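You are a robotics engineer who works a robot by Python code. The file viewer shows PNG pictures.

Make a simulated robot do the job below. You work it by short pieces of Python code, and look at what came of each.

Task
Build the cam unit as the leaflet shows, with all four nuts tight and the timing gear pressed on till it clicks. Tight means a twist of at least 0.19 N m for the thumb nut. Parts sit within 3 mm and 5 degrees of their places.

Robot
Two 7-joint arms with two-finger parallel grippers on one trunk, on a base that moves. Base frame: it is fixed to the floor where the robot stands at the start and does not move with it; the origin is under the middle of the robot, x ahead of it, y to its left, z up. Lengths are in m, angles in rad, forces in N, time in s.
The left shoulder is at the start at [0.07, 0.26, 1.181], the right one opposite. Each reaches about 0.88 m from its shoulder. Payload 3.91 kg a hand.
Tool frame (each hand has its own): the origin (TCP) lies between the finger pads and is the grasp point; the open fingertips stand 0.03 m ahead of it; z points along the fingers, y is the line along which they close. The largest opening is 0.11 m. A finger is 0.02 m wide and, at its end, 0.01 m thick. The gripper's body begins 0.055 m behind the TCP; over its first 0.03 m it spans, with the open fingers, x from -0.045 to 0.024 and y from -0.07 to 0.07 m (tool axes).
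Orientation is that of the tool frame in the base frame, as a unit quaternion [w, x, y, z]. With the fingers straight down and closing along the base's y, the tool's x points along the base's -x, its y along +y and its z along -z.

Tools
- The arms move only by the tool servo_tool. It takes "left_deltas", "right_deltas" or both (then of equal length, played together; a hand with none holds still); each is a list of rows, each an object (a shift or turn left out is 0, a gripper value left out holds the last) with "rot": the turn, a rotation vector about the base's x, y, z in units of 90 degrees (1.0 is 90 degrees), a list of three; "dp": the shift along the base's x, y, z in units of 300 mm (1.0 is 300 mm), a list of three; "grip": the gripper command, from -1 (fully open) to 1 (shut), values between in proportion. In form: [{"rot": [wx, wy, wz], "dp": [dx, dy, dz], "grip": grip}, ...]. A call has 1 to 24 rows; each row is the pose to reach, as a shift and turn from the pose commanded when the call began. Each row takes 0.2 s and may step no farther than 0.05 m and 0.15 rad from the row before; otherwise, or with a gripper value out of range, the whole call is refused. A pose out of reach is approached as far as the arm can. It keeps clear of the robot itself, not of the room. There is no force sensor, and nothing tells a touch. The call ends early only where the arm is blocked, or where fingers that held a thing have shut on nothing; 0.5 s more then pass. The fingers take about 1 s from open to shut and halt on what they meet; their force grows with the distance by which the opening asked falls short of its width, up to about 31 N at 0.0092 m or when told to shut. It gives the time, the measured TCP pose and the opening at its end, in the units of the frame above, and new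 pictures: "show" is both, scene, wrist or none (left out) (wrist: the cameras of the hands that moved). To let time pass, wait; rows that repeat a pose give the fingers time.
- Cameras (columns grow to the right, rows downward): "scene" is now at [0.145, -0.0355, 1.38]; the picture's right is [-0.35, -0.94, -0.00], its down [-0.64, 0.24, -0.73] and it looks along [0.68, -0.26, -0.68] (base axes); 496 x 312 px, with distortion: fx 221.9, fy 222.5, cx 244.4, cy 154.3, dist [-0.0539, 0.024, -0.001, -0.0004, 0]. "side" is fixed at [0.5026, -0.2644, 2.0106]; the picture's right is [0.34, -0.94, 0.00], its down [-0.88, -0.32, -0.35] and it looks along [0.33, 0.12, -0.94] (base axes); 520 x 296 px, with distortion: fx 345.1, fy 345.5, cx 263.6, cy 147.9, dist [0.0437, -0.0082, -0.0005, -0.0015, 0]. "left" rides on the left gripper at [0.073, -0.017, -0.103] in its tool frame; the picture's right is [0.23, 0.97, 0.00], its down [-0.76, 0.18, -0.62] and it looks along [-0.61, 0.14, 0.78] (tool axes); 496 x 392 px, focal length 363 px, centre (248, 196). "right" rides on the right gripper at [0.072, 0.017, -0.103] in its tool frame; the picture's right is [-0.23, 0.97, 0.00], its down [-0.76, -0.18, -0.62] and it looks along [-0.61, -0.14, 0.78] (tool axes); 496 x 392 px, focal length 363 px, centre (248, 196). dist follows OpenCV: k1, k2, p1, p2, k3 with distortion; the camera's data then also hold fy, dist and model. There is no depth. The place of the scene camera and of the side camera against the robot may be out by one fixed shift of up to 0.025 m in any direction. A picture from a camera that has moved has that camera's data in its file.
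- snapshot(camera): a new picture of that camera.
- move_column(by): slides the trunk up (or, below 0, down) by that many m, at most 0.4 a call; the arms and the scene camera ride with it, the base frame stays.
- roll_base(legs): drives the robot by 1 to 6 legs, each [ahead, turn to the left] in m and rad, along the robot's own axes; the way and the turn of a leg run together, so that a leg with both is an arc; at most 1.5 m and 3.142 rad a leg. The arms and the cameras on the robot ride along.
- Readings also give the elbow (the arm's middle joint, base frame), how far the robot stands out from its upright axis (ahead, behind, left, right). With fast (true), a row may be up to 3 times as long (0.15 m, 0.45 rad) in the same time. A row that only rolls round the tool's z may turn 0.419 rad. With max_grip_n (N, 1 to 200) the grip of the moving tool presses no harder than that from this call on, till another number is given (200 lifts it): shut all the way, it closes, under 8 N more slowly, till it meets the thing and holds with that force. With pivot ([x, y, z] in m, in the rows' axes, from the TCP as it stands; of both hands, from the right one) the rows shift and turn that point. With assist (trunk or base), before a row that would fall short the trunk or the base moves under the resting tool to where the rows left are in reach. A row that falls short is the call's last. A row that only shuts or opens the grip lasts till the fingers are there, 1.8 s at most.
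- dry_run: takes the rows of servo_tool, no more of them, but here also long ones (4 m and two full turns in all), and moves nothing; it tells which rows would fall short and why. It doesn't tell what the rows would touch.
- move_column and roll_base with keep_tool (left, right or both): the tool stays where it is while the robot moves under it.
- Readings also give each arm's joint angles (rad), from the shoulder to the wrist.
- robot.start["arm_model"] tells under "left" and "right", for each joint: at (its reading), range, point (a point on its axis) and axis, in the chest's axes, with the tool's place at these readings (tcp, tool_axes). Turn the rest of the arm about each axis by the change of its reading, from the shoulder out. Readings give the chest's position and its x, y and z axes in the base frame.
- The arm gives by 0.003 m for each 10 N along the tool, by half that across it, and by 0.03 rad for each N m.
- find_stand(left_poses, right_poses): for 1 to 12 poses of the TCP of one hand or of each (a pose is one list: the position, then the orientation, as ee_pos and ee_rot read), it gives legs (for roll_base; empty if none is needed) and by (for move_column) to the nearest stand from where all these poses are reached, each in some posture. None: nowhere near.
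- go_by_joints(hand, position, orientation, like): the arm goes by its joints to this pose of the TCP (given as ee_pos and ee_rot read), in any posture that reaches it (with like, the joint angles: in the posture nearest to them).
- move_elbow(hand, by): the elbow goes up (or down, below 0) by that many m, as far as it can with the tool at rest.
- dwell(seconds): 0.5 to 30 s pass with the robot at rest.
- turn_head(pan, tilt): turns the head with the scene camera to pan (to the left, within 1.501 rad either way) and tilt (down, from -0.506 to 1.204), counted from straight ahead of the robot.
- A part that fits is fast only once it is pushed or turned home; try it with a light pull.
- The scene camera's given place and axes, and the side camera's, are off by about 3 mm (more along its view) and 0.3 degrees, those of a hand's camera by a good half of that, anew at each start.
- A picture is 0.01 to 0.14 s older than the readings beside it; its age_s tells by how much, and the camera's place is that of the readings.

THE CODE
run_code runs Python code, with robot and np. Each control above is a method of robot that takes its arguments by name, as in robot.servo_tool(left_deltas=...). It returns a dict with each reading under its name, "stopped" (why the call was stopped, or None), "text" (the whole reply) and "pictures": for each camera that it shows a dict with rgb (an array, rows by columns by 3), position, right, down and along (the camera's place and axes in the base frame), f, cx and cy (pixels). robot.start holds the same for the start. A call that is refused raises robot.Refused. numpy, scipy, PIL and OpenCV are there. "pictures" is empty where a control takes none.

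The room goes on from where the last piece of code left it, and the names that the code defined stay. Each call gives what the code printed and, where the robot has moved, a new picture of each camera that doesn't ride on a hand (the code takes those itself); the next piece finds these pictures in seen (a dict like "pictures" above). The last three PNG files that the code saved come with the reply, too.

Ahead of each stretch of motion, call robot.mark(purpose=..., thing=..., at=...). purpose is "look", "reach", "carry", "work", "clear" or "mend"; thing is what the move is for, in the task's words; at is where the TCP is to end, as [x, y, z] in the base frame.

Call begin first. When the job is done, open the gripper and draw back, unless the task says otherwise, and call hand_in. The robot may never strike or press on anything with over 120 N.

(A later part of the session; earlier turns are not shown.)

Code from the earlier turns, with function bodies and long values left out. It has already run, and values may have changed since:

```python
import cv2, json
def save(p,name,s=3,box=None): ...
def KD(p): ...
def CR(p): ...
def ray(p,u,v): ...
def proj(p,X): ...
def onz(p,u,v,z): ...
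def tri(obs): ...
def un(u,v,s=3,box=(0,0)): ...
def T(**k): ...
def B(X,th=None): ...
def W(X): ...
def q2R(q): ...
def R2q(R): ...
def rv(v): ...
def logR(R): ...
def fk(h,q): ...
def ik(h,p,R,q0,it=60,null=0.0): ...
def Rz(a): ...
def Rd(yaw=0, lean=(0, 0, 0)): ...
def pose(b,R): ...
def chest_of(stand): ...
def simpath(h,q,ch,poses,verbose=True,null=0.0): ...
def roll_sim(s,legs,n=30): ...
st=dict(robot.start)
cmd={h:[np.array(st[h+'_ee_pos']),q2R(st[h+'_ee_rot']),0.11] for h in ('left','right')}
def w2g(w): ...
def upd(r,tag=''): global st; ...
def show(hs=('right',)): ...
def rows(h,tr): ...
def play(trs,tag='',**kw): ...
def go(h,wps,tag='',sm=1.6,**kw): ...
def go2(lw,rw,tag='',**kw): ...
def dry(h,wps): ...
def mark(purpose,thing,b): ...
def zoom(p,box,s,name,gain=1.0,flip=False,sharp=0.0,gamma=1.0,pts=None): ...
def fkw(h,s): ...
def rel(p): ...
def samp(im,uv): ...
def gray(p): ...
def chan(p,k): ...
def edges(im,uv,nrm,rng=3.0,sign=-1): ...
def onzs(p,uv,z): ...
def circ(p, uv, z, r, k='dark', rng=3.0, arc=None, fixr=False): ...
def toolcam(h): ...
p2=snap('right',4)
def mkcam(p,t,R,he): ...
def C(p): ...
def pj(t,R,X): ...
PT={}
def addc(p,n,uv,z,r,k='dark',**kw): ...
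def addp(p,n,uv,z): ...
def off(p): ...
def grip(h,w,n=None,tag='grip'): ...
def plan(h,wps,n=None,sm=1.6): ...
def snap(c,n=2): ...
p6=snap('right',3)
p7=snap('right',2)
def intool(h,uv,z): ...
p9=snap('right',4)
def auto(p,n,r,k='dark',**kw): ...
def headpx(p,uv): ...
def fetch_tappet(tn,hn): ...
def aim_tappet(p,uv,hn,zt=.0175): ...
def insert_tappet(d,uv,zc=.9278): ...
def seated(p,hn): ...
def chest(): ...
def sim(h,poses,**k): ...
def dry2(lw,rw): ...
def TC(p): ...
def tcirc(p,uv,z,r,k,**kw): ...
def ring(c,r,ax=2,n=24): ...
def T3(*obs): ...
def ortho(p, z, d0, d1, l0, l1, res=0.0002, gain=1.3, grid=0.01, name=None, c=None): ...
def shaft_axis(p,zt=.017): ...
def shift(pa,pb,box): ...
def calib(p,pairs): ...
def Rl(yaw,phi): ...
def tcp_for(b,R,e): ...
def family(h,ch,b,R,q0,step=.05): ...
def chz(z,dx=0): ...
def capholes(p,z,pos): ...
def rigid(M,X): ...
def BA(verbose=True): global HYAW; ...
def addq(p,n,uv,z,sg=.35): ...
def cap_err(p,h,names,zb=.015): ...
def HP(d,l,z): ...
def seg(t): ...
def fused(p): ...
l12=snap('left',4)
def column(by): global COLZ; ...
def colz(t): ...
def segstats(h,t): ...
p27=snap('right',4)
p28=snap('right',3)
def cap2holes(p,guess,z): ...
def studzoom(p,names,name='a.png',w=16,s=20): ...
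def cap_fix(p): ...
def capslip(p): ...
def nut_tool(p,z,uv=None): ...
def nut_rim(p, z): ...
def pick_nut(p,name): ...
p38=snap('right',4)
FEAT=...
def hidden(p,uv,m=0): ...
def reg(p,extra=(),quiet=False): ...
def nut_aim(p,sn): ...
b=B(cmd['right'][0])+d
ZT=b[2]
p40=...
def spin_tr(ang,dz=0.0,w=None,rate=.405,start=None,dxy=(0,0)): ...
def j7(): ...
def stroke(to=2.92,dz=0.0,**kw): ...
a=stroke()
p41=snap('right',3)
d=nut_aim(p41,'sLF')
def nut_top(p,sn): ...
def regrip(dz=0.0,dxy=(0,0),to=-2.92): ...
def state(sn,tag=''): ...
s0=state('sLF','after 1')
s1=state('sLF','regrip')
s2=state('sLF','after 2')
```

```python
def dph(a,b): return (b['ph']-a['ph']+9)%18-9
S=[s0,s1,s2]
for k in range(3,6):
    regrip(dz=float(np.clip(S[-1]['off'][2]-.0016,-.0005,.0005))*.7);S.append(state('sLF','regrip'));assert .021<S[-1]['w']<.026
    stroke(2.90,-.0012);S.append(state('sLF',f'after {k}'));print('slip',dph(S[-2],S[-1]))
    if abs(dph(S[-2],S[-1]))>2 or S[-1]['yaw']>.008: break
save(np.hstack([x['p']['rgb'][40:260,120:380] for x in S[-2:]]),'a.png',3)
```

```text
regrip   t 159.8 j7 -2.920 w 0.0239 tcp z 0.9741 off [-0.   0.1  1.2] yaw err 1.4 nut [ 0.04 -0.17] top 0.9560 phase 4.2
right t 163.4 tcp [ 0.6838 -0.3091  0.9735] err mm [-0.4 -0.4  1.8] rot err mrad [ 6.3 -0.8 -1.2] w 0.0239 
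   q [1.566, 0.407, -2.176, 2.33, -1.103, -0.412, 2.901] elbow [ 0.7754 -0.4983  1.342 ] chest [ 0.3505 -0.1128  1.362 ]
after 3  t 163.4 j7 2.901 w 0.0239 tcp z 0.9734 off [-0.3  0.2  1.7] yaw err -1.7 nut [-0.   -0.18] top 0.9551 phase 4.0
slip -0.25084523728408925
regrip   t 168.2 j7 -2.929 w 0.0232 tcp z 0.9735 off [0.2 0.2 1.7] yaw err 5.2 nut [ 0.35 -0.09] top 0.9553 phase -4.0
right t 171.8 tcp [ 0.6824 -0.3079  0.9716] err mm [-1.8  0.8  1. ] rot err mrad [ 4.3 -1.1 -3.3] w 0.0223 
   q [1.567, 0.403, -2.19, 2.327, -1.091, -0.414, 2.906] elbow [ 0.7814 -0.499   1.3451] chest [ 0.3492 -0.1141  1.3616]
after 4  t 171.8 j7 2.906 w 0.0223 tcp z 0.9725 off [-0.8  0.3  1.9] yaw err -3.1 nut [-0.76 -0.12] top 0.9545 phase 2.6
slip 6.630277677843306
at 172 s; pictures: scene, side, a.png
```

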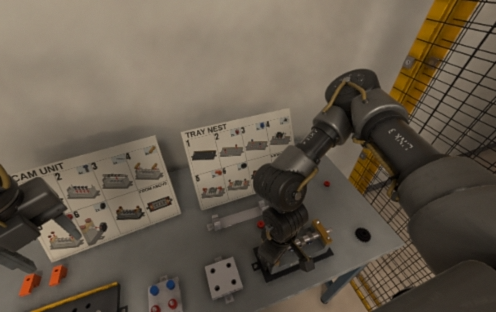

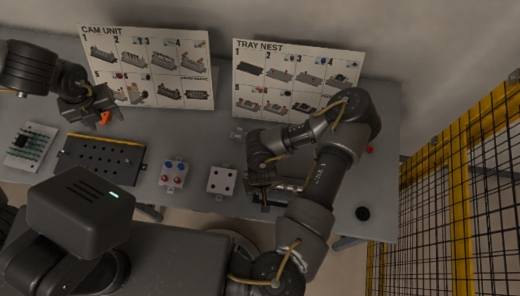

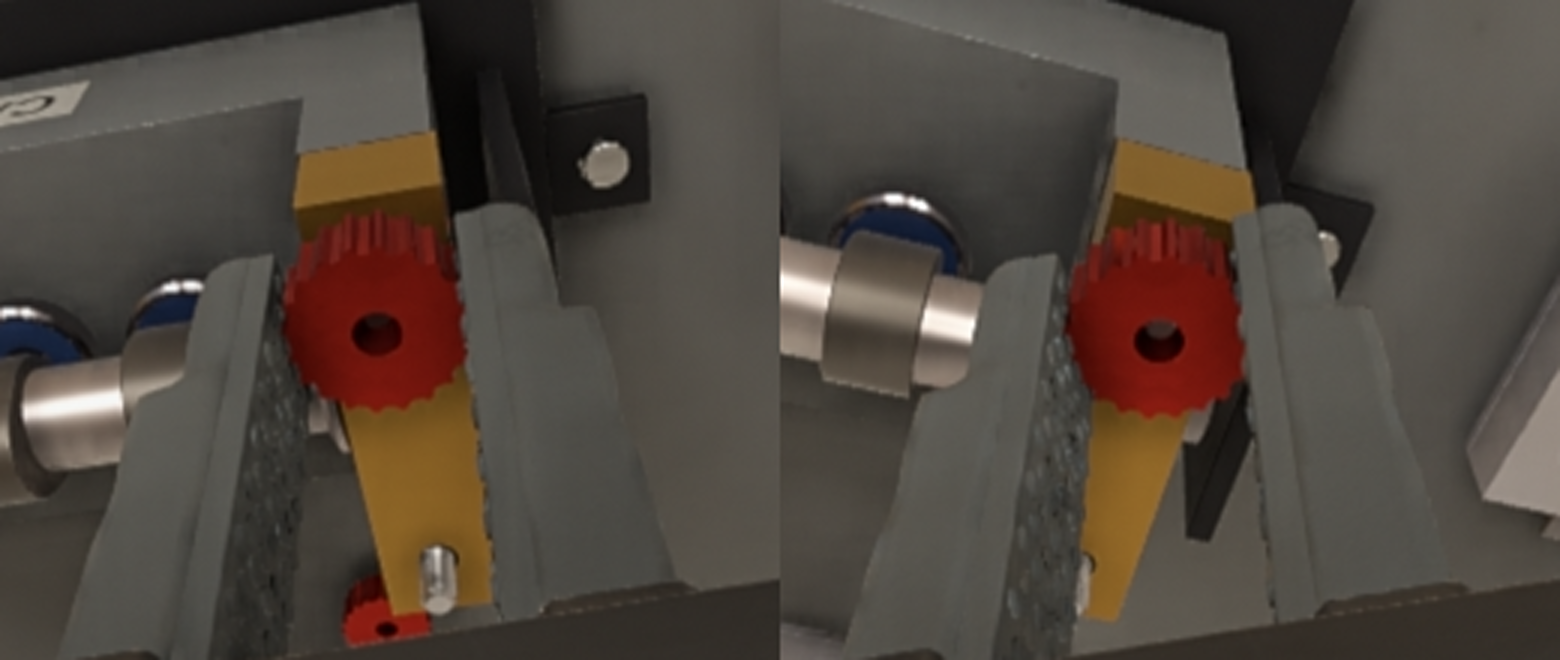

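```python
ST=7*np.pi/4
def regrip(dz=0.0,dxy=(0,0),ang=ST,**kw):
    p0,Ra,_=cmd['right'];tr=[(p0,Ra,.034)];tr+=spin_tr(ang,dz,start=tr[0],dxy=dxy,rate=.4175);tr.append((tr[-1][0],tr[-1][1],0.0))
    play({'right':tr},'!regrip',**kw)
def turn(ang=ST,extra=0.0,**kw):
    global TURNED
    play({'right':spin_tr(-ang,-.001*ang/(2*np.pi)+extra,rate=kw.pop('rate',.4175))},'!stroke',**kw);TURNED+=ang
TURNED=5.833+5.804+5.82+5.829-.13
for k in range(5,9):
    regrip();S.append(state('sLF','regrip'));assert .021<S[-1]['w']<.026
    turn();S.append(state('sLF',f'after {k}'));print('slip',round(dph(S[-2],S[-1]),1),'turns',TURNED/2/np.pi)
    if abs(dph(S[-2],S[-1]))>2 or S[-1]['yaw']>.007 or S[-1]['w']>.0228 or S[-1]['top']<.9512: break
save(np.hstack([zoom(x['p'],(195,85,300,190),7,None,1.5) for x in S[-2:]]),'a.png',1)
```

```text
regrip   t 176.4 j7 -2.588 w 0.0222 tcp z 0.9722 off [-1.1 -0.   1.6] yaw err 2.0 nut [-1.01 -0.23] top 0.9541 phase -5.6
after 5  t 179.7 j7 2.904 w 0.0228 tcp z 0.9716 off [-0.4  0.2  1.8] yaw err -4.5 nut [-0.7  -0.28] top 0.9541 phase -0.5
slip 5.0 turns 4.560391862235929
at 180 s; pictures: scene, side, a.png
```

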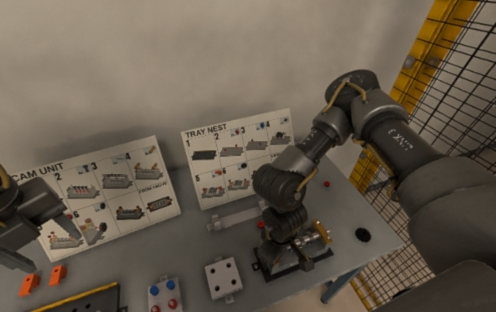

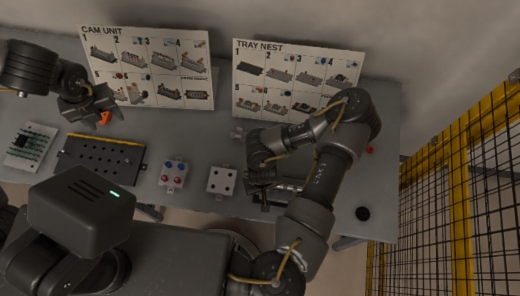

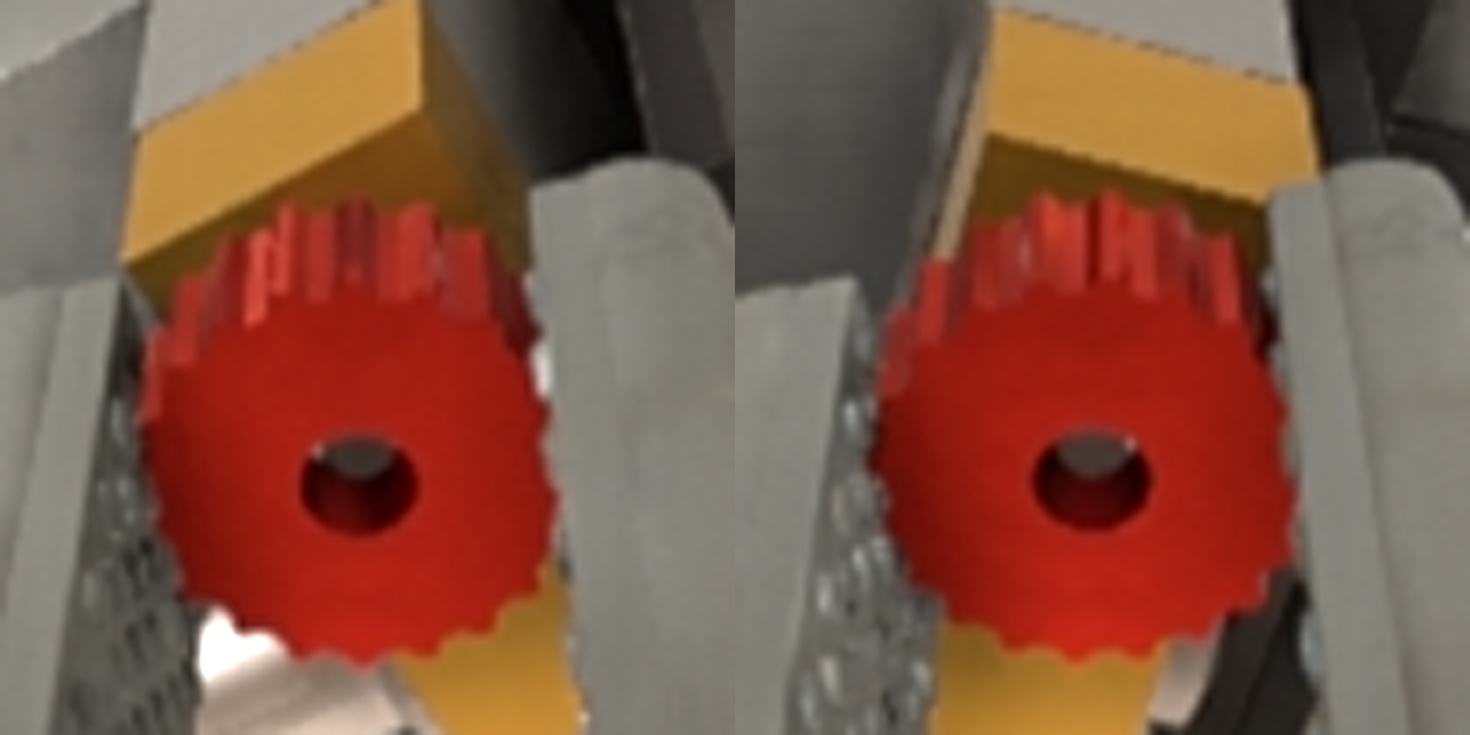

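```python
ims=[]
for s in S[2:]:
    uv=nut_tool(s['p'],.0197)[0];g=np.stack(np.meshgrid(np.arange(-12,12,.08),np.arange(-12,12,.08)),-1)+uv
    im=samp(s['p']['f32'],g);im=(255*np.clip(im/200,0,1)**.7).astype(np.uint8)
    for k in range(-8,9,2): cv2.circle(im,(150,int(150+k/.08)),1,(0,255,0),-1)
    ims.append(im)
ims+=[ims[0]*0]*(8-len(ims));save(np.vstack([np.hstack(ims[:4]),np.hstack(ims[4:])]),'a.png',1)
c=toolcam('right')
for dep in (2,3,4,5,6,7): print(dep,proj(c,np.array([-.002,0,.0197+dep*1e-3]))[0]-proj(c,np.array([0,0,.0197]))[0])
sc=snap('scene',8);zoom(sc,(240,215,320,285),12,'b.png',1.8,sharp=1);pl_=snap('left',3);save(pl_,'c.png',2)
```

```text
2 [1.1676 1.5429]
3 [1.1653 0.2145]
4 [ 1.163  -1.0997]
5 [ 1.1608 -2.3999]
6 [ 1.1585 -3.6863]
7 [ 1.1563 -4.9591]
at 180 s; pictures: a.png, b.png, c.png
```

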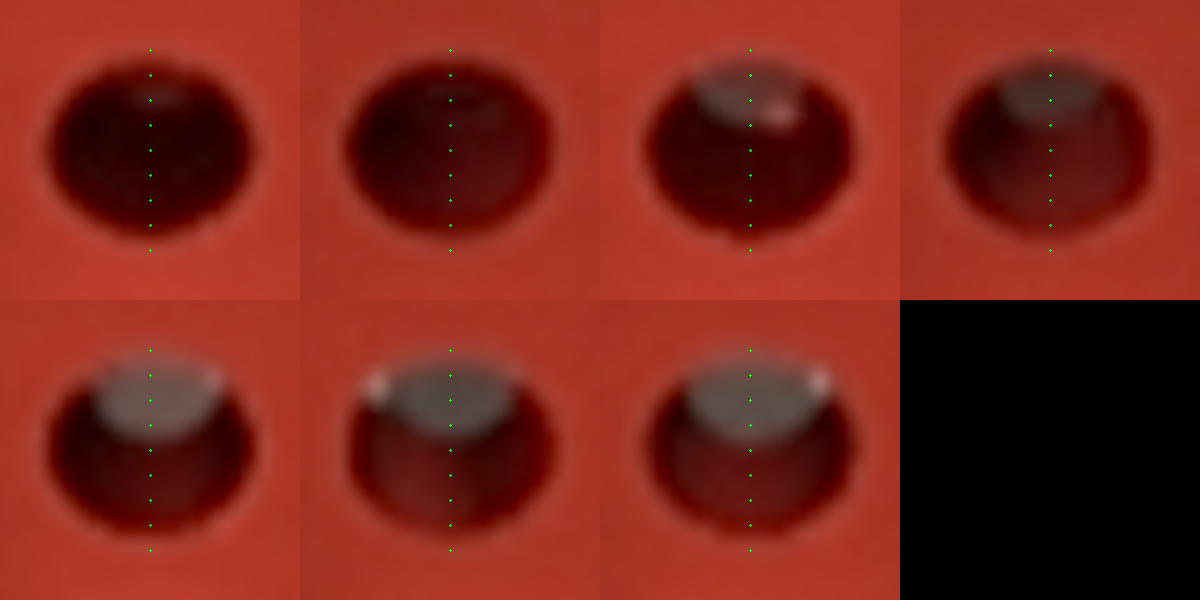

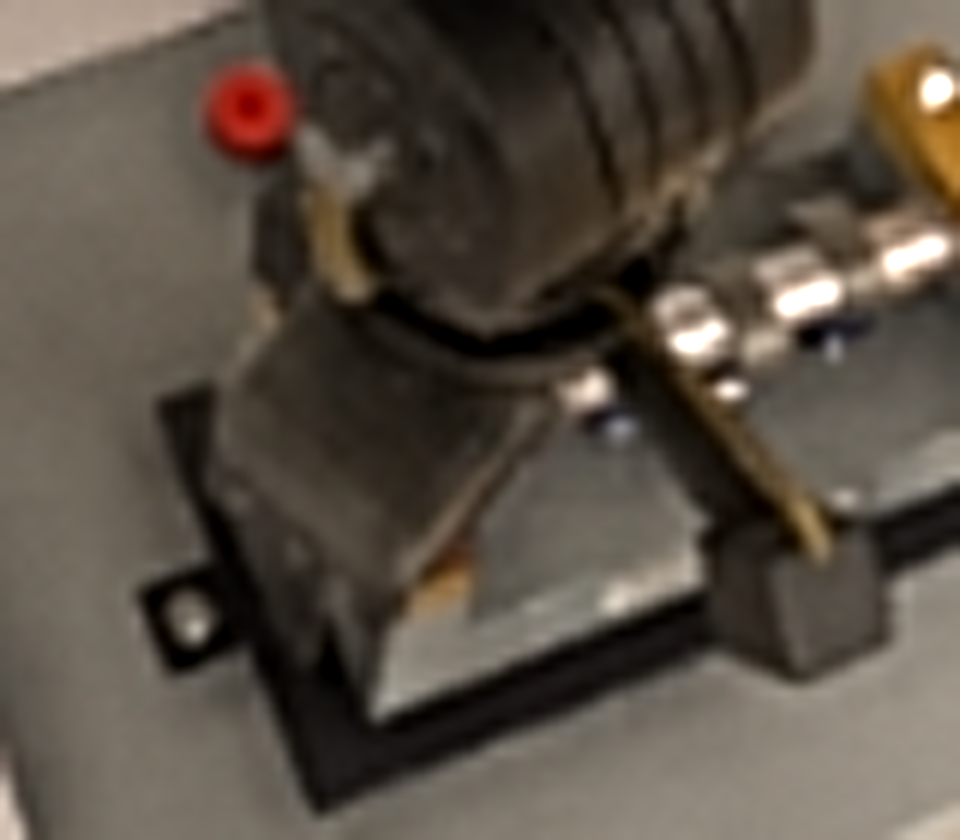

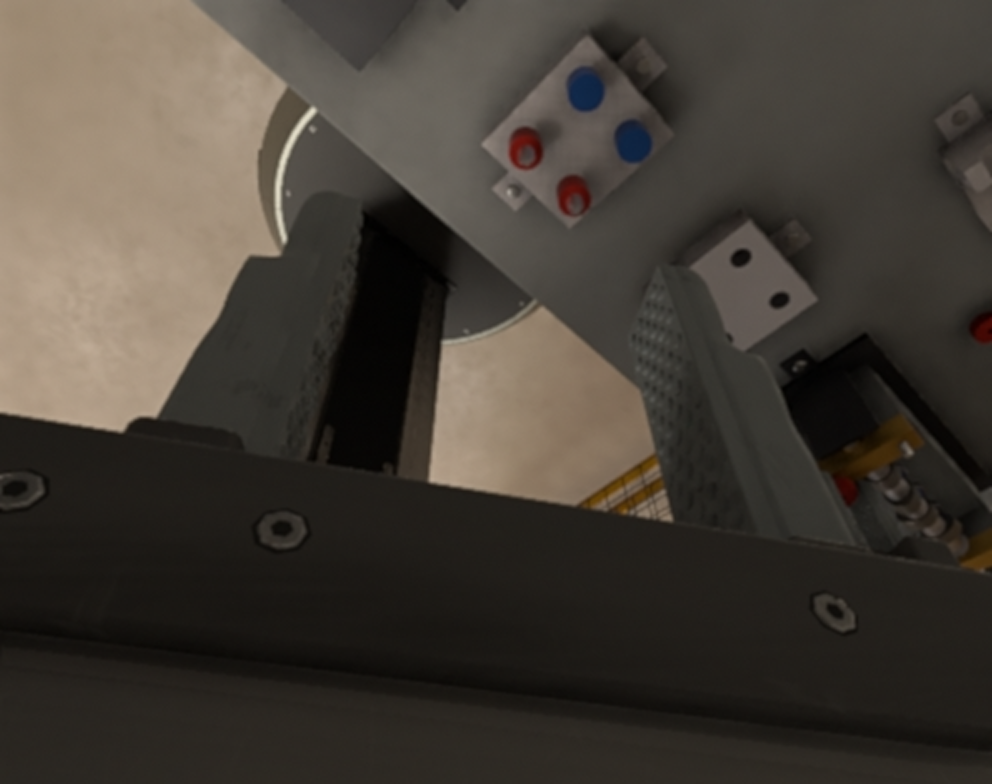

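```python
A,Bp=S[-2]['p'],S[-1]['p']
print('cap top FL',T3((A,un(420,107,7,(195,85))),(p38,un(785,197)),(l12,un(315,1012,5,(150,0)))))
print('cap top FR',T3((A,un(123,262,7,(195,85))),(Bp,un(988-735,133,7,(195,85))),(p38,un(669,219)),(l12,un(517,1047,5,(150,0)))))
print('table corner',T3((p2,un(843,92)),(p6,un(1118,30)),(p7,un(806,56,2)),(p41,un(698,374,2))))
print('table corner',T3((p2,un(843,92)),(p6,un(1118,30)),(p7,un(806,56,2)),(p41,un(820,158,2))))
X=T3((p27,un(622,351)),(p28,un(309,389,2)))[0];print('cap2 top',X)
o,dv=ray(C(p28),*un(341,404,2));t_=onz(C(p28),*un(309,389,2),.8663);s_=(t_[:2]-o[:2])@dv[:2]/(dv[:2]@dv[:2]);print('cap2 bottom z',(o+s_*dv)[2])
pts=np.vstack([ring(PT['n1']-[0,0,dz],r) for dz,r in[(0,.0125),(.010,.0125)]])
a=zoom(p38,(225,190,273,230),16,None,1.5,sharp=.7,pts=proj(C(p38),pts));b=zoom(p9,(103,212,151,252),16,None,1.5,sharp=.7,pts=proj(C(p9),pts));save(np.hstack([a,b]),'a.png',1)
zoom(pl_,(400,205,470,270),12,'b.png',2.2,sharp=1)
```

```text
cap top FL (array([ 0.6713, -0.2981,  0.9391]), array([0.18, 0.29, 0.32]))
cap top FR (array([ 0.6712, -0.3178,  0.9391]), array([0.06, 0.26, 0.28, 0.11]))
table corner (array([ 0.6895, -0.2382,  0.9423]), array([20.84,  6.74,  8.15, 18.36]))
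table corner (array([ 0.6671, -0.2072,  0.8543]), array([0.83, 0.65, 0.33, 1.05]))
cap2 top [ 1.1177 -0.6111  0.8681]
cap2 bottom z 0.8489160885302067
at 180 s; pictures: a.png, b.png
```

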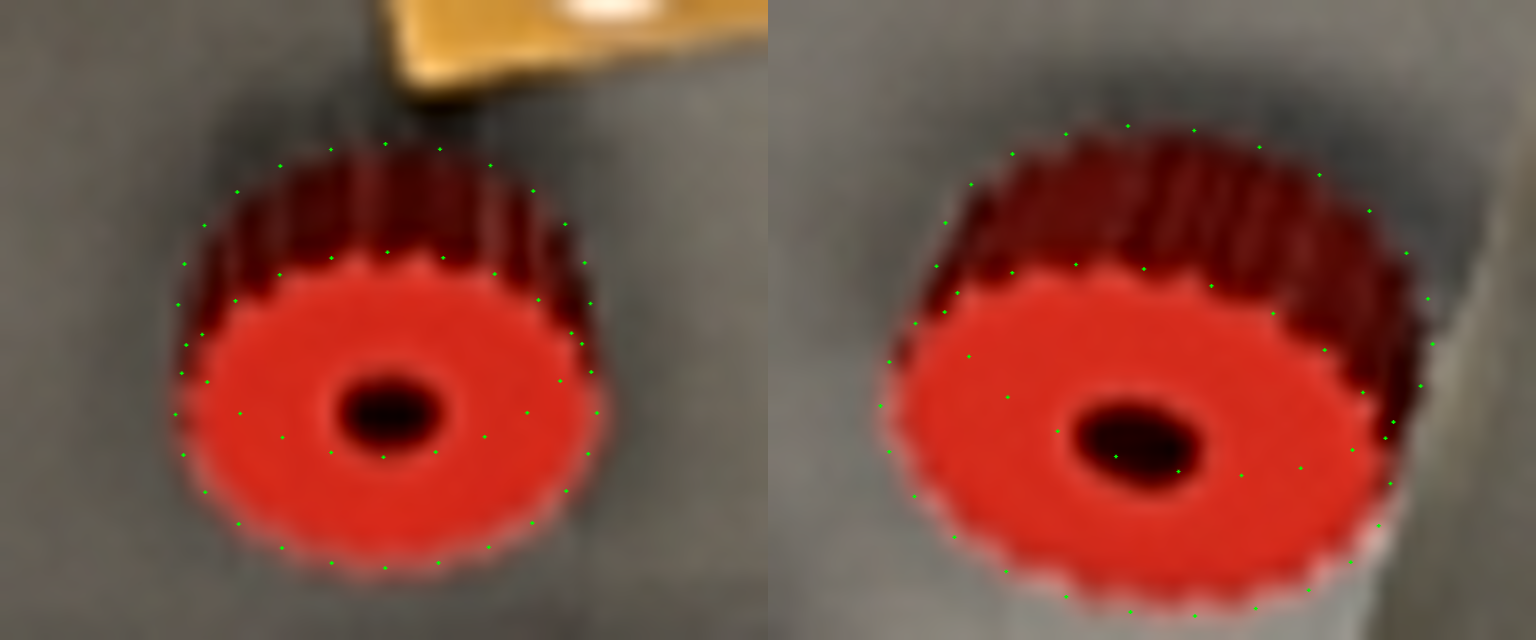

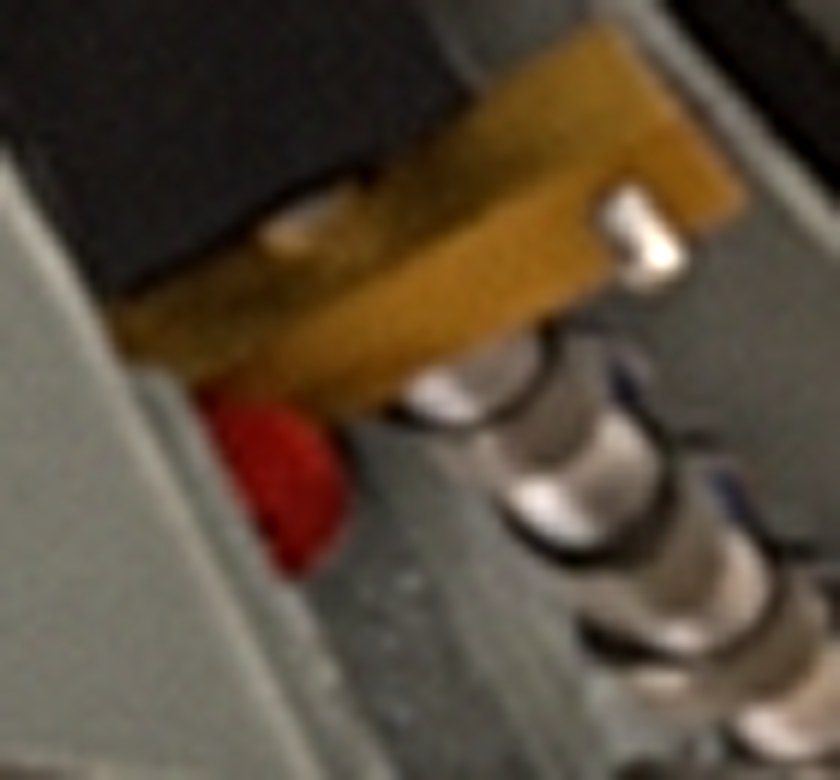

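```python
regrip(ang=np.radians(43),dz=.0007);K=[state('sLF','regrip')]
for a in (.03,.05,.12):
    play({'right':[(cmd['right'][0],Rz(-a)@cmd['right'][1],0.0)]},'!twist');K.append(state('sLF',f'+{a}'))
save(np.hstack([zoom(x['p'],(195,85,300,190),4,None,1.5) for x in K]),'a.png',1)
```

```text
regrip   t 181.9 j7 2.150 w 0.0226 tcp z 0.9715 off [-1.2 -0.5  1. ] yaw err 3.7 nut [-1.44 -0.23] top 0.9532 phase 6.9
+0.03    t 182.5 j7 2.171 w 0.0226 tcp z 0.9715 off [-1.2 -0.5  1.1] yaw err 9.4 nut [-1.7 -0.2] top 0.9537 phase 5.6
+0.05    t 183.1 j7 2.222 w 0.0225 tcp z 0.9713 off [-1.1 -0.9  0.9] yaw err 16.2 nut [-2.1  -0.24] top 0.9537 phase 3.4
+0.12    t 183.6 j7 2.334 w 0.023 tcp z 0.9712 off [-1.  -0.5  0.8] yaw err 14.3 nut [-1.41 -0.21] top 0.9534 phase -3.4
at 184 s; pictures: scene, side, a.png
```

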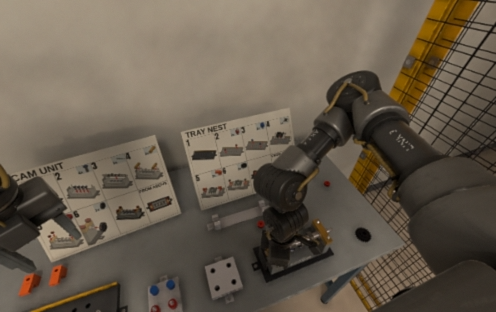

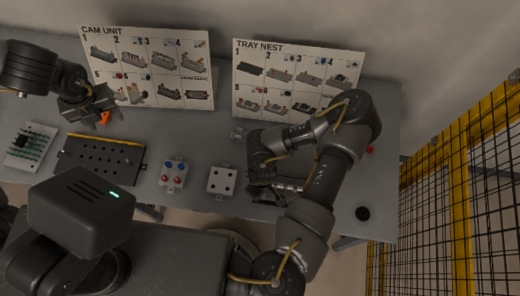

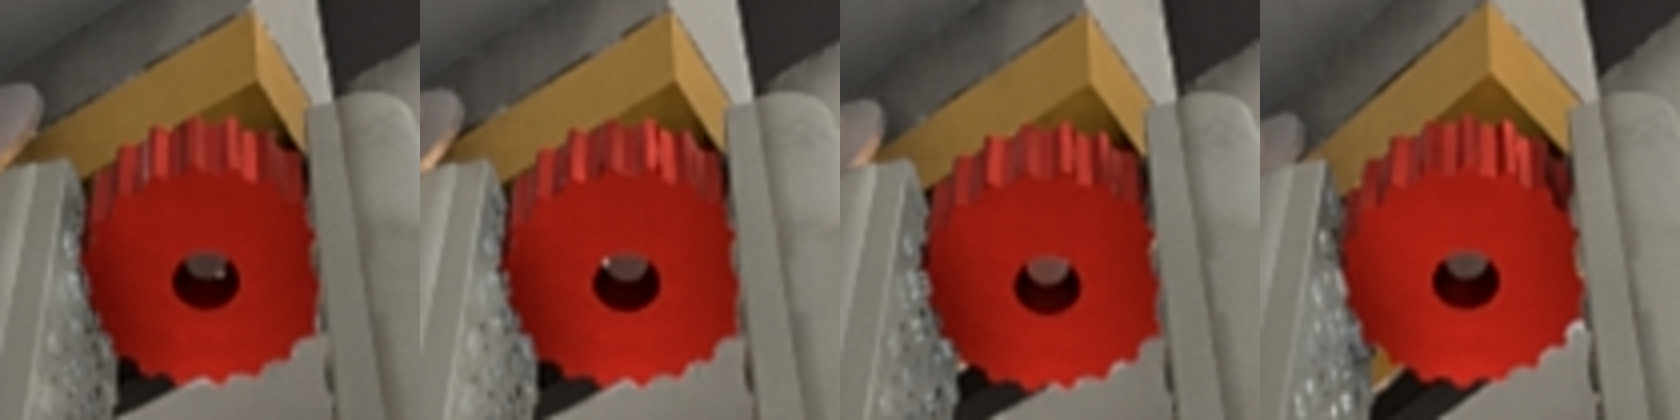

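```python
def vplan(wps,sm=2.2):
    # upright tool: waypoints (bench pos, yaw change from now, width, m per row)
    p0,Ra,w0=cmd['right'];Kk=[np.r_[B(p0),0,w0]];ts=[0]
    for wp in wps:
        b,a,w,v=(list(wp)+[None]*4)[:4];k=np.r_[b,Kk[-1][3] if a is None else a,Kk[-1][4] if w is None else w];dk=k-Kk[-1]
        ts.append(ts[-1]+max(np.linalg.norm(dk[:3])/(v or .035),abs(dk[3])/.4,.05));Kk.append(k)
    Kk=np.array(Kk);ts=np.array(ts);N=int(np.ceil(ts[-1]+sm));ts*=(N-sm)/ts[-1];out=[]
    for i in range(1,N+1):
        tt=np.clip(i-np.linspace(0,sm,11),0,ts[-1]);k=np.array([np.interp(tt,ts,Kk[:,j]).mean() for j in range(5)]);out.append((W(k[:3]),Rz(k[3])@Ra,k[4]))
    return out
def vgo(wps,tag='',sm=2.2,check=True):
    tr=vplan(wps,sm)
    if check:
        t2=tr if len(tr)<=24 else [tr[int(i)] for i in np.linspace(0,len(tr)-1,24).round()]
        txt=robot.dry_run(right_deltas=rows('right',t2))['text'];print(len(tr),txt);assert txt.startswith('every row')
    play({'right':tr},tag);show(('right',))
def j7_at(b):
    q=np.array(st['right_joint angles']);q7=q[6];q[6]=0
    return simpath('right',q,chest(),[('x',b,Rz(q7)@cmd['right'][1])],verbose=False)[6]+q7
def to_nut(name,via_z=1.005):
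    b=B(cmd['right'][0]);co=B(segstats('right',st['t'])[1]);n=B(PT[name])-co
    mark('clear','thumb nut',(b[0],b[1],1.0));grip('right',.036)
    a=j7_at((n[0],n[1],.883))+2.78
    mark('reach','thumb nut',(n[0],n[1],.883))
    m=b+.8*(n-b)
    vgo([((b[0],b[1],via_z-.005),.1*a,None,.02),((m[0],m[1],via_z),.8*a,.044),((n[0],n[1],.955),a,None,.025),((n[0],n[1],.915),None,None,.02)],'pre '+name)
    p=snap('right',3);off(p);return p
def to_stud(sn):
    b=B(cmd['right'][0]);co=B(segstats('right',st['t'])[1]);s=B(PT[sn])-co+[.0005,0,0];a=j7_at((s[0],s[1],.975))+2.84
    mark('carry','thumb nut',(s[0],s[1],.975));m=b+.3*(s-b)
    vgo([((b[0],b[1],.935),0,None,.022),((m[0],m[1],1.012),.3*a,None,.03),((s[0],s[1],1.017),a,None,.03)],'carry nut')
    p=snap('right',4);reg(p);return p
p42=to_nut('n1');p43=pick_nut(p42,'n1');FEAT.pop('n1')
p44=to_stud('sLB');d=nut_aim(p44,'sLB');bx=studzoom(p44,['sLB']);save(p44,'b.png',2)
```

```text
right t 184.4 tcp [ 0.6843 -0.3086  0.9707] err mm [0.1 0.2 0.3] rot err mrad [6.6 4.5 1. ] w 0.036 
   q [1.557, 0.412, -2.171, 2.325, -1.107, -0.412, 2.347] elbow [ 0.7779 -0.4984  1.3401] chest [ 0.3505 -0.114   1.3613]
16 right hand would fall short: row 10, 11, 12, 13, 14, 15, 16 (row 10: joint 5, 7 at its end (1 is at the shoulder); short by 0.003 m and 1.815 rad; another posture of the arm reaches the last pose; with assist the robot looks for a place from which the rows are in reach)
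Traceback (most recent call last):
  File "code82", line 34, in <module>
    p42=to_nut('n1');p43=pick_nut(p42,'n1');FEAT.pop('n1')
  File "code82", line 27, in to_nut
    vgo([((b[0],b[1],via_z-.005),.1*a,None,.02),((m[0],m[1],via_z),.8*a,.044),((n[0],n[1],.955),a,None,.025),((n[0],n[1],.915),None,None,.02)],'pre '+name)
    ~~~^^^^^^^^^^^^^^^^^^^^^^^^^^^^^^^^^^^^^^^^^^^^^^^^^^^^^^^^^^^^^^^^^^^^^^^^^^^^^^^^^^^^^^^^^^^^^^^^^^^^^^^^^^^^^^^^^^^^^^^^^^^^^^^^^^^^^^^^^^^^^^^^^^^^
  File "code82", line 16, in vgo
    txt=robot.dry_run(right_deltas=rows('right',t2))['text'];print(len(tr),txt);assert txt.startswith('every row')
                                                                                       ~~~~~~~~~~~~~~^^^^^^^^^^^^^
AssertionError
at 184 s; pictures: scene, side
```

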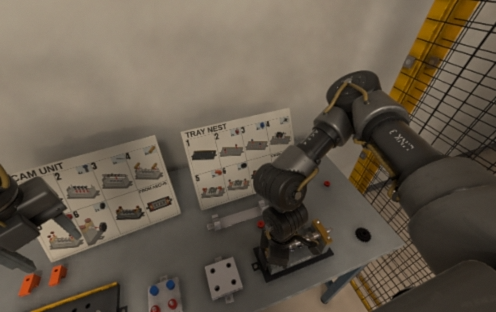

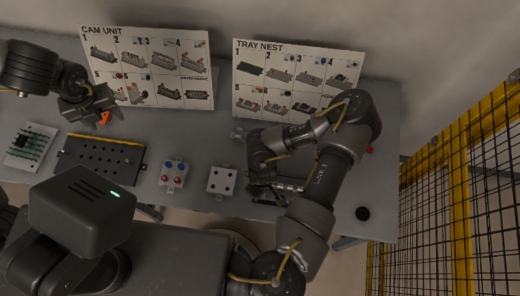

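```python
def rows(h,tr):
    p0,Ra,_=cmd[h];out=[];prev=np.zeros(3)
    for p,R,w in tr:
        v=logR(R@Ra.T);n=np.linalg.norm(v)
        if n>1e-6: v=min((v*(1+k*2*np.pi/n) for k in(-1,0,1)),key=lambda x:np.linalg.norm(x-prev))
        prev=v;out.append({'dp':[float(x) for x in (p-p0)/.3],'rot':[float(x) for x in v/(np.pi/2)],'grip':w2g(w)})
    return out
def nut_wps(name,via_z=1.005):
    b=B(cmd['right'][0]);co=B(segstats('right',st['t'])[1]);n=B(PT[name])-co
    a=j7_at((n[0],n[1],.883))+2.78;m=b+.8*(n-b);print('turn',a)
    return [((b[0],b[1],via_z-.005),.1*a,None,.02),((m[0],m[1],via_z),.8*a,.044),((n[0],n[1],.955),a,None,.025),((n[0],n[1],.915),None,None,.02)]
wp=nut_wps('n1');print(robot.dry_run(right_deltas=rows('right',vplan(wp)))['text'])
```

```text
turn 4.489467256555762
every row is in reach
at 184 s; pictures: scene, side
```

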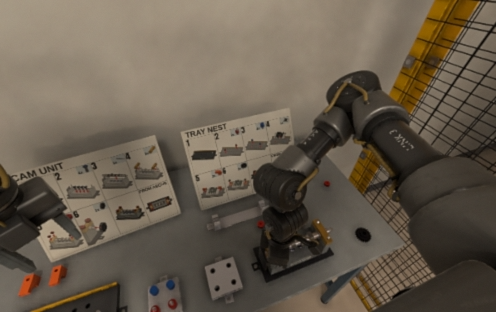

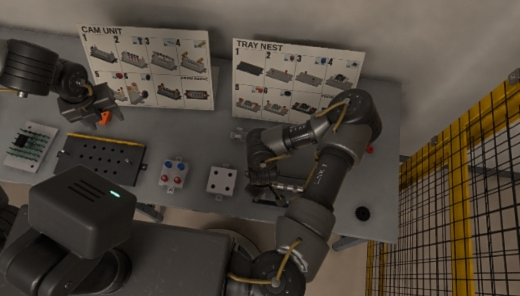

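```python
def to_nut(name,release=True):
    b=B(cmd['right'][0]);n=B(PT[name])
    if release: mark('clear','thumb nut',(b[0],b[1],1.0));grip('right',.036)
    mark('reach','thumb nut',(n[0],n[1],.883));vgo(nut_wps(name),'pre '+name)
    p=snap('right',3);off(p);return p
p42=to_nut('n1',False);p43=pick_nut(p42,'n1');FEAT.pop('n1')
p44=to_stud('sLB');d=nut_aim(p44,'sLB');bx=studzoom(p44,['sLB']);save(p44,'b.png',2)
```

```text
turn 4.489467256555762
16 every row is in reach
Traceback (most recent call last):
  File "code84", line 7, in <module>
    p42=to_nut('n1',False);p43=pick_nut(p42,'n1');FEAT.pop('n1')
  File "code84", line 5, in to_nut
    mark('reach','thumb nut',(n[0],n[1],.883));vgo(nut_wps(name),'pre '+name)
                                               ~~~^^^^^^^^^^^^^^^^^^^^^^^^^^^
  File "code82", line 17, in vgo
    play({'right':tr},tag);show(('right',))
    ~~~~^^^^^^^^^^^^^^^^^^
  File "code9", line 36, in play
    r=robot.servo_tool(**{h+'_deltas':rows(h,t[a:a+24]) for h,t in trs.items()},**kw)
Refused: row 2 steps farther than a row can; nothing moved
at 184 s; pictures: scene, side
```

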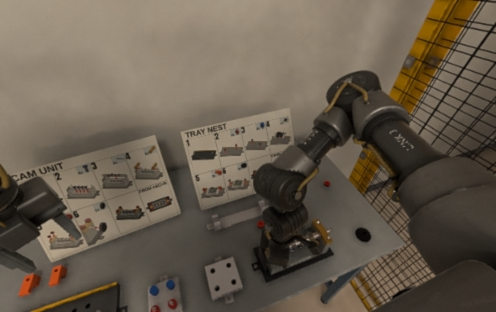

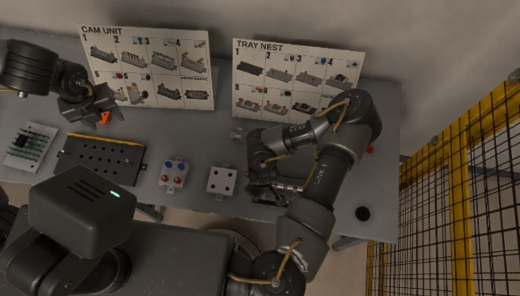

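```python
def vgo(wps,tag='',sm=2.2,check=True):
    tr=vplan(wps,sm)
    if check:
        t2=tr if len(tr)<=24 else [tr[int(i)] for i in np.linspace(0,len(tr)-1,24).round()]
        txt=robot.dry_run(right_deltas=rows('right',t2))['text'];print(len(tr),txt);assert txt.startswith('every row')
    Rs=[cmd['right'][1]]+[x[1] for x in tr];big=max(np.linalg.norm(logR(b@a.T)) for a,b in zip(Rs,Rs[1:]))>.148
    play({'right':tr},tag,**({'fast':True} if big else {}));show(('right',))
p42=to_nut('n1',False);p43=pick_nut(p42,'n1');FEAT.pop('n1')
p44=to_stud('sLB');d=nut_aim(p44,'sLB');bx=studzoom(p44,['sLB']);save(p44,'b.png',2)
```

```text
turn 4.489467256555762
16 every row is in reach
right t 188.0 tcp [ 0.8326 -0.3346  0.9158] err mm [-1.9  0.3  0.8] rot err mrad [ 5.7 -0.9  1. ] w 0.0453 
   q [1.529, 0.429, -2.227, 1.71, -0.902, -0.12, -2.71] elbow [ 0.7759 -0.5065  1.329 ] chest [ 0.3485 -0.1138  1.3633]
tool [ 0.8338 -0.3345  0.9163] -cmd mm [-0.6824  0.4842  1.264 ] mrad [ 6.2633 -0.7143  1.4157]
right t 189.5 tcp [ 0.8345 -0.3361  0.8835] err mm [-0.7  0.   1.7] rot err mrad [  3.  -10.7   1. ] w 0.0389 
   q [1.459, 0.412, -2.244, 1.634, -0.857, -0.147, -2.756] elbow [ 0.7743 -0.5004  1.3048] chest [ 0.3484 -0.1139  1.3633]
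nut in tool [ 0.6742  0.2507 20.1455] [ 0.9375  0.3135 19.7   ]
right t 191.0 tcp [ 0.8347 -0.3347  0.8822] err mm [0.3 0.8 0.4] rot err mrad [  3.  -10.7   1. ] w 0.0237 
   q [1.459, 0.412, -2.243, 1.637, -0.857, -0.15, -2.754] elbow [ 0.7743 -0.5004  1.3048] chest [ 0.3484 -0.114   1.3633]
held [-0.6059 -0.0563 19.751 ] [-0.5752 -0.0489 19.7   ] -6.016123074317025
10 every row is in reach
right t 193.5 tcp [ 0.7374 -0.3091  1.0183] err mm [-2.6  0.1  1.3] rot err mrad [ 5.1 -4.4  2.4] w 0.0237 
   q [1.742, 0.431, -2.183, 2.241, -1.04, -0.197, -2.758] elbow [ 0.7723 -0.5099  1.4076] chest [ 0.3486 -0.114   1.3629]
reg [] cost 0.0 tool [ 0.7386 -0.3093  1.0183] -cmd mm [-1.3739 -0.097   1.3337] mrad [ 5.4348 -3.6938  0.3744]
nut [-0.5795 -0.0337 19.7   ] stud-nut mm [ -0.1021   0.1461 -35.8088]
at 194 s; pictures: scene, side, a.png, b.png
```

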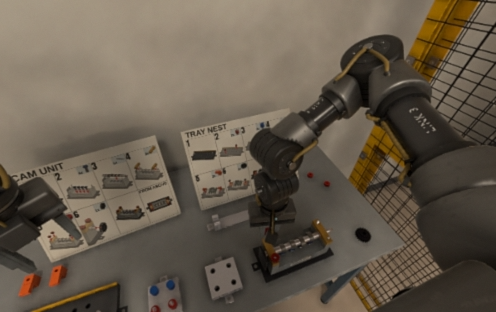

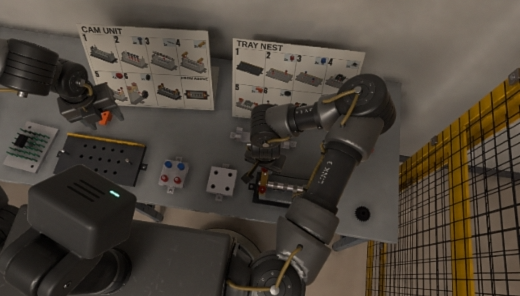

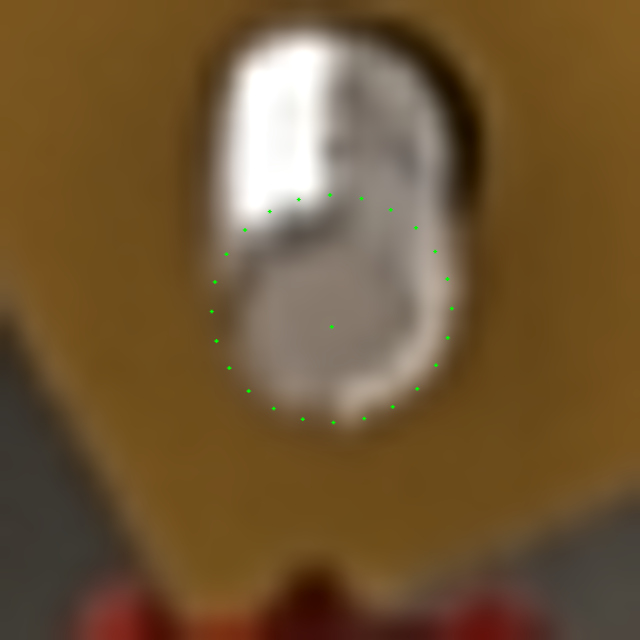

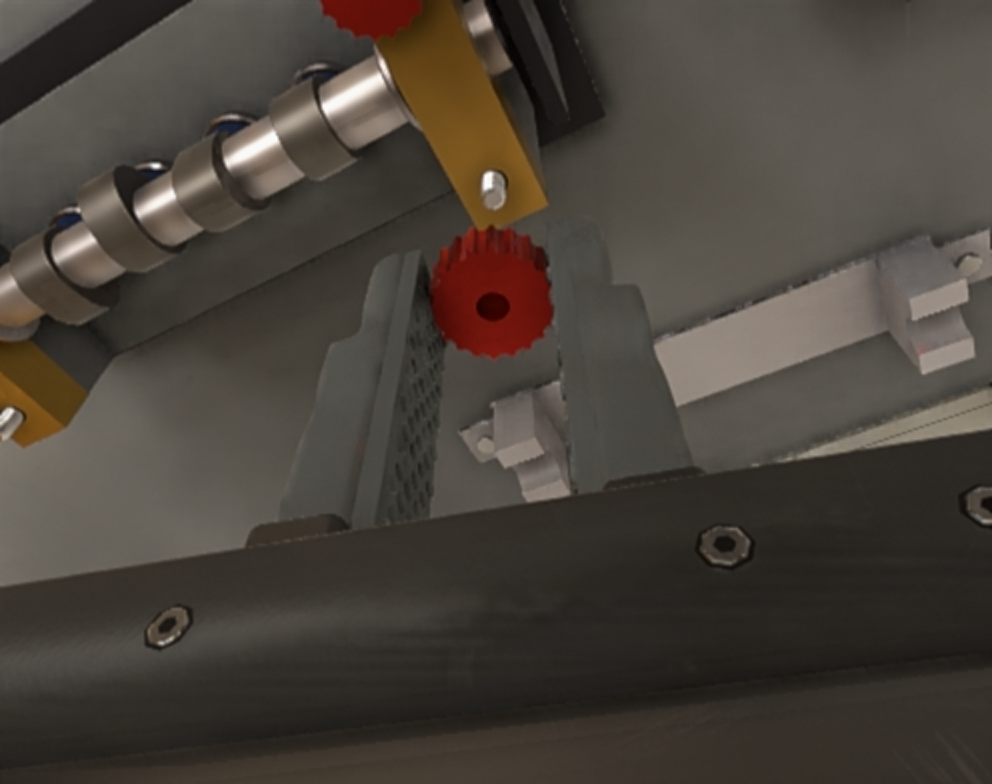

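```python
def newfeat(p,n,uv,z,r,k):
    o=circ(C(p),uv,z,r,k,rng=2.5);print(n,o);PT[n]=W(o[1]);FEAT[n]=(o[2],k)
newfeat(p44,'rsL',un(969,265,2),.8558,.0045,'g');newfeat(p44,'rsR',un(486,445,2),.8558,.0045,'g')
PT['xLF']=np.r_[PT['sLF'][:2],.9536];FEAT['xLF']=(.0032,'-R')
def to_tip(d):
    b=B(cmd['right'][0])+d
    go('right',[((b[0],b[1],b[2]+.013),None,None,.013),((b[0],b[1],b[2]+.004),None,None,.007)],'to stud')
    p=snap('right',3);reg(p);return p
p45=to_tip(d);d=nut_aim(p45,'sLB')
def overlay(p,name='a.png'):
    pts=[HP(dd,l,.9388) for l in(.078,.098,-.078,-.098) for dd in(-.04,.04)]+[PT[n] for n in FEAT]+[PT[n] for n in('sRB','sRF')]
    zoom(p,(0,0,496,290),3,name,1.3,pts=proj(C(p),np.array(pts)))
overlay(p45)
```

```text
rsL (array([484.5398, 132.3813]), array([ 0.8898, -0.1666,  0.8558]), np.float64(0.00444), 0.00024)
rsR (array([242.5857, 222.6408]), array([ 0.8884, -0.3894,  0.8558]), np.float64(0.00431), 0.00021)
right t 194.9 tcp [ 0.7388 -0.3098  0.9858] err mm [-1.1 -0.7  0.6] rot err mrad [ 5.1 -4.4  2.4] w 0.0237 
   q [1.669, 0.415, -2.222, 2.178, -1.0, -0.26, -2.808] elbow [ 0.7785 -0.5027  1.38  ] chest [ 0.3502 -0.1149  1.3642]
reg [] cost 0.0 tool [ 0.7391 -0.3092  0.9862] -cmd mm [-0.7932 -0.1278  1.0121] mrad [ 5.0161 -6.0834  0.2383]
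nut [-0.5732 -0.0498 19.7   ] stud-nut mm [-0.6506  0.059  -3.6799]
at 195 s; pictures: scene, side, a.png
```

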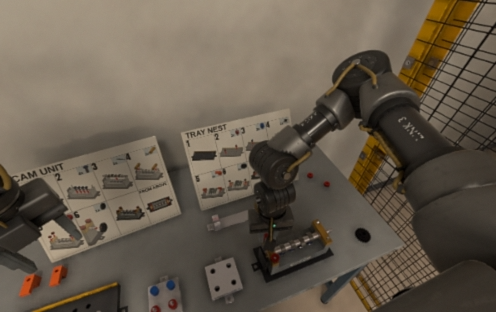

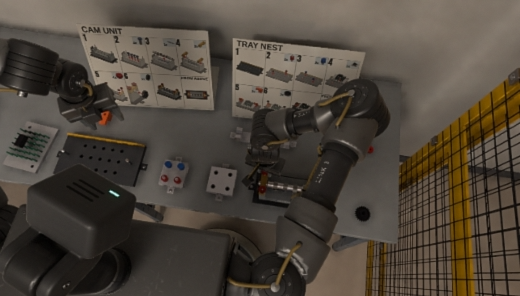

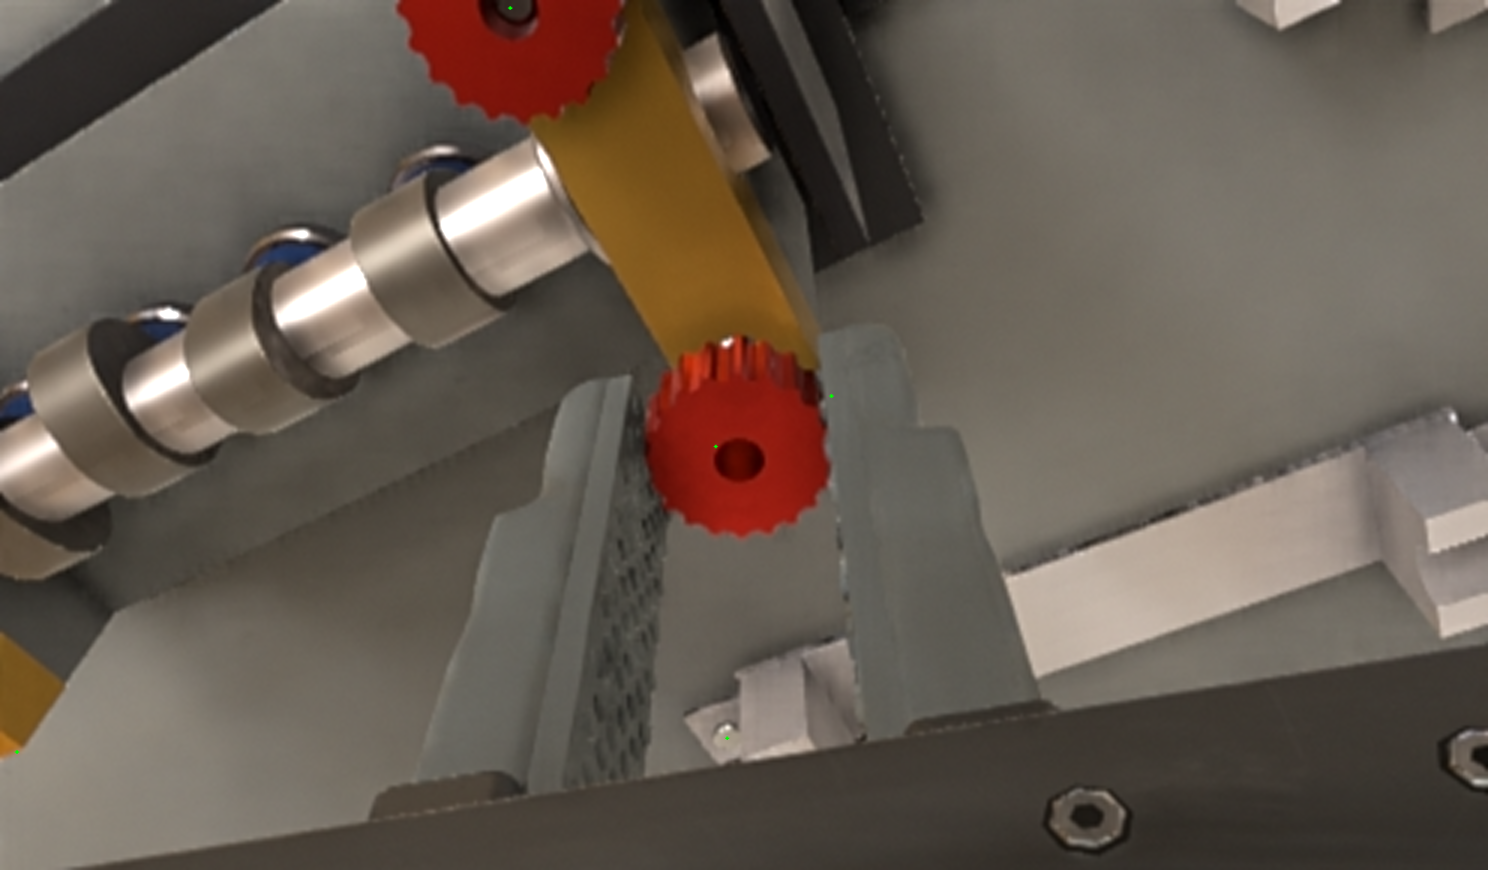

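```python
o=circ(C(p45),proj(C(p45),PT['xLF'])[0],.9536,.0032,'-R',rng=3,arc=[(-100,70)],fixr=True);reg(p45,[(PT['xLF'],o[0],'xLF')]);d=nut_aim(p45,'sLB')
def start_nut(d,sn):
    b=B(cmd['right'][0])+d;z0=b[2]+segstats('right',st['t'])[1][2]
    go('right',[((b[0],b[1],b[2]+.002),None,None,.003),((b[0],b[1],b[2]-.0078),None,None,.0035)],'!on stud',sm=1)
    s=state(sn,'on');dep=PT[sn][2]-(s['z']-.0335);print('depth on stud mm',dep*1e3)
    assert .0032<dep<.0068 and abs(s['e'][:2]).max()<.0016
    mark('work','thumb nut',(b[0],b[1],.972))
    ang=2.90-j7();e=cmd['right'][1]@np.r_[s['e'][:2],0];p0,Ra,_=cmd['right']
    tr=[(p+e-R@Ra.T@e,R,w) for p,R,w in spin_tr(-ang,0,rate=.415)]
    try: play({'right':tr},'!stroke')
    except robot.Refused: play({'right':tr},'!stroke',fast=True)
    global TURNED;TURNED=ang
    return [s,state(sn,'after 1')],B(p0+e-cmd['right'][0])[:2]
def run_down(sn,S,dxy):
    for k in (2,3,4):
        regrip(dz=.0021 if k==2 else 0.0,dxy=dxy if k==2 else (0,0),ang=j7()+2.92);S.append(state(sn,'regrip'));assert .021<S[-1]['w']<.026 and abs(S[-1]['e'][:2]).max()<.0025
        turn(2.90-j7());S.append(state(sn,f'after {k}'))
    print('turns',TURNED/2/np.pi)
def holes(S,name='a.png'):
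    ims=[]
    for s in S:
        uv=nut_tool(s['p'],.0197)[0];g=np.stack(np.meshgrid(np.arange(-12,12,.1),np.arange(-12,12,.1)),-1)+uv
        im=samp(s['p']['f32'],g);im=(255*np.clip(im/200,0,1)**.7).astype(np.uint8)
        for k in range(-8,9,2): cv2.circle(im,(120,int(120+k/.1)),1,(0,255,0),-1)
        ims.append(im)
    save(np.hstack(ims),name,1)
S2,dxy=start_nut(d,'sLB');run_down('sLB',S2,dxy);holes(S2[3:]);save(S2[-1]['p'],'b.png',2)
```

```text
reg ['xLF'] cost 0.3 tool [ 0.7393 -0.309   0.9862] -cmd mm [-0.5581  0.0591  0.9836] mrad [ 5.0364 -6.1146  0.2029]
nut [-0.5732 -0.0498 19.7   ] stud-nut mm [-0.8868 -0.1285 -3.6515]
right t 196.0 tcp [ 0.7398 -0.3095  0.9753] err mm [ 0.8 -0.3  1.6] rot err mrad [ 7.5 -2.9 -1.6] w 0.0237 
   q [1.644, 0.414, -2.227, 2.161, -0.993, -0.278, -2.822] elbow [ 0.7773 -0.5004  1.3737] chest [ 0.3503 -0.1149  1.3643]
on       t 196.0 j7 -2.822 w 0.0237 tcp z 0.9754 off [-0.4 -0.1  1.7] yaw err -2.0 nut [-0.55 -0.  ] top 0.9559 phase -5.7
depth on stud mm 7.130517134307901
Traceback (most recent call last):
  File "code87", line 28, in <module>
    S2,dxy=start_nut(d,'sLB');run_down('sLB',S2,dxy);holes(S2[3:]);save(S2[-1]['p'],'b.png',2)
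           ~~~~~~~~~^^^^^^^^^
  File "code87", line 7, in start_nut
    assert .0032<dep<.0068 and abs(s['e'][:2]).max()<.0016
           ^^^^^^^^^^^^^^^^^^^^^^^^^^^^^^^^^^^^^^^^^^^^^^^
AssertionError
at 196 s; pictures: scene, side
```

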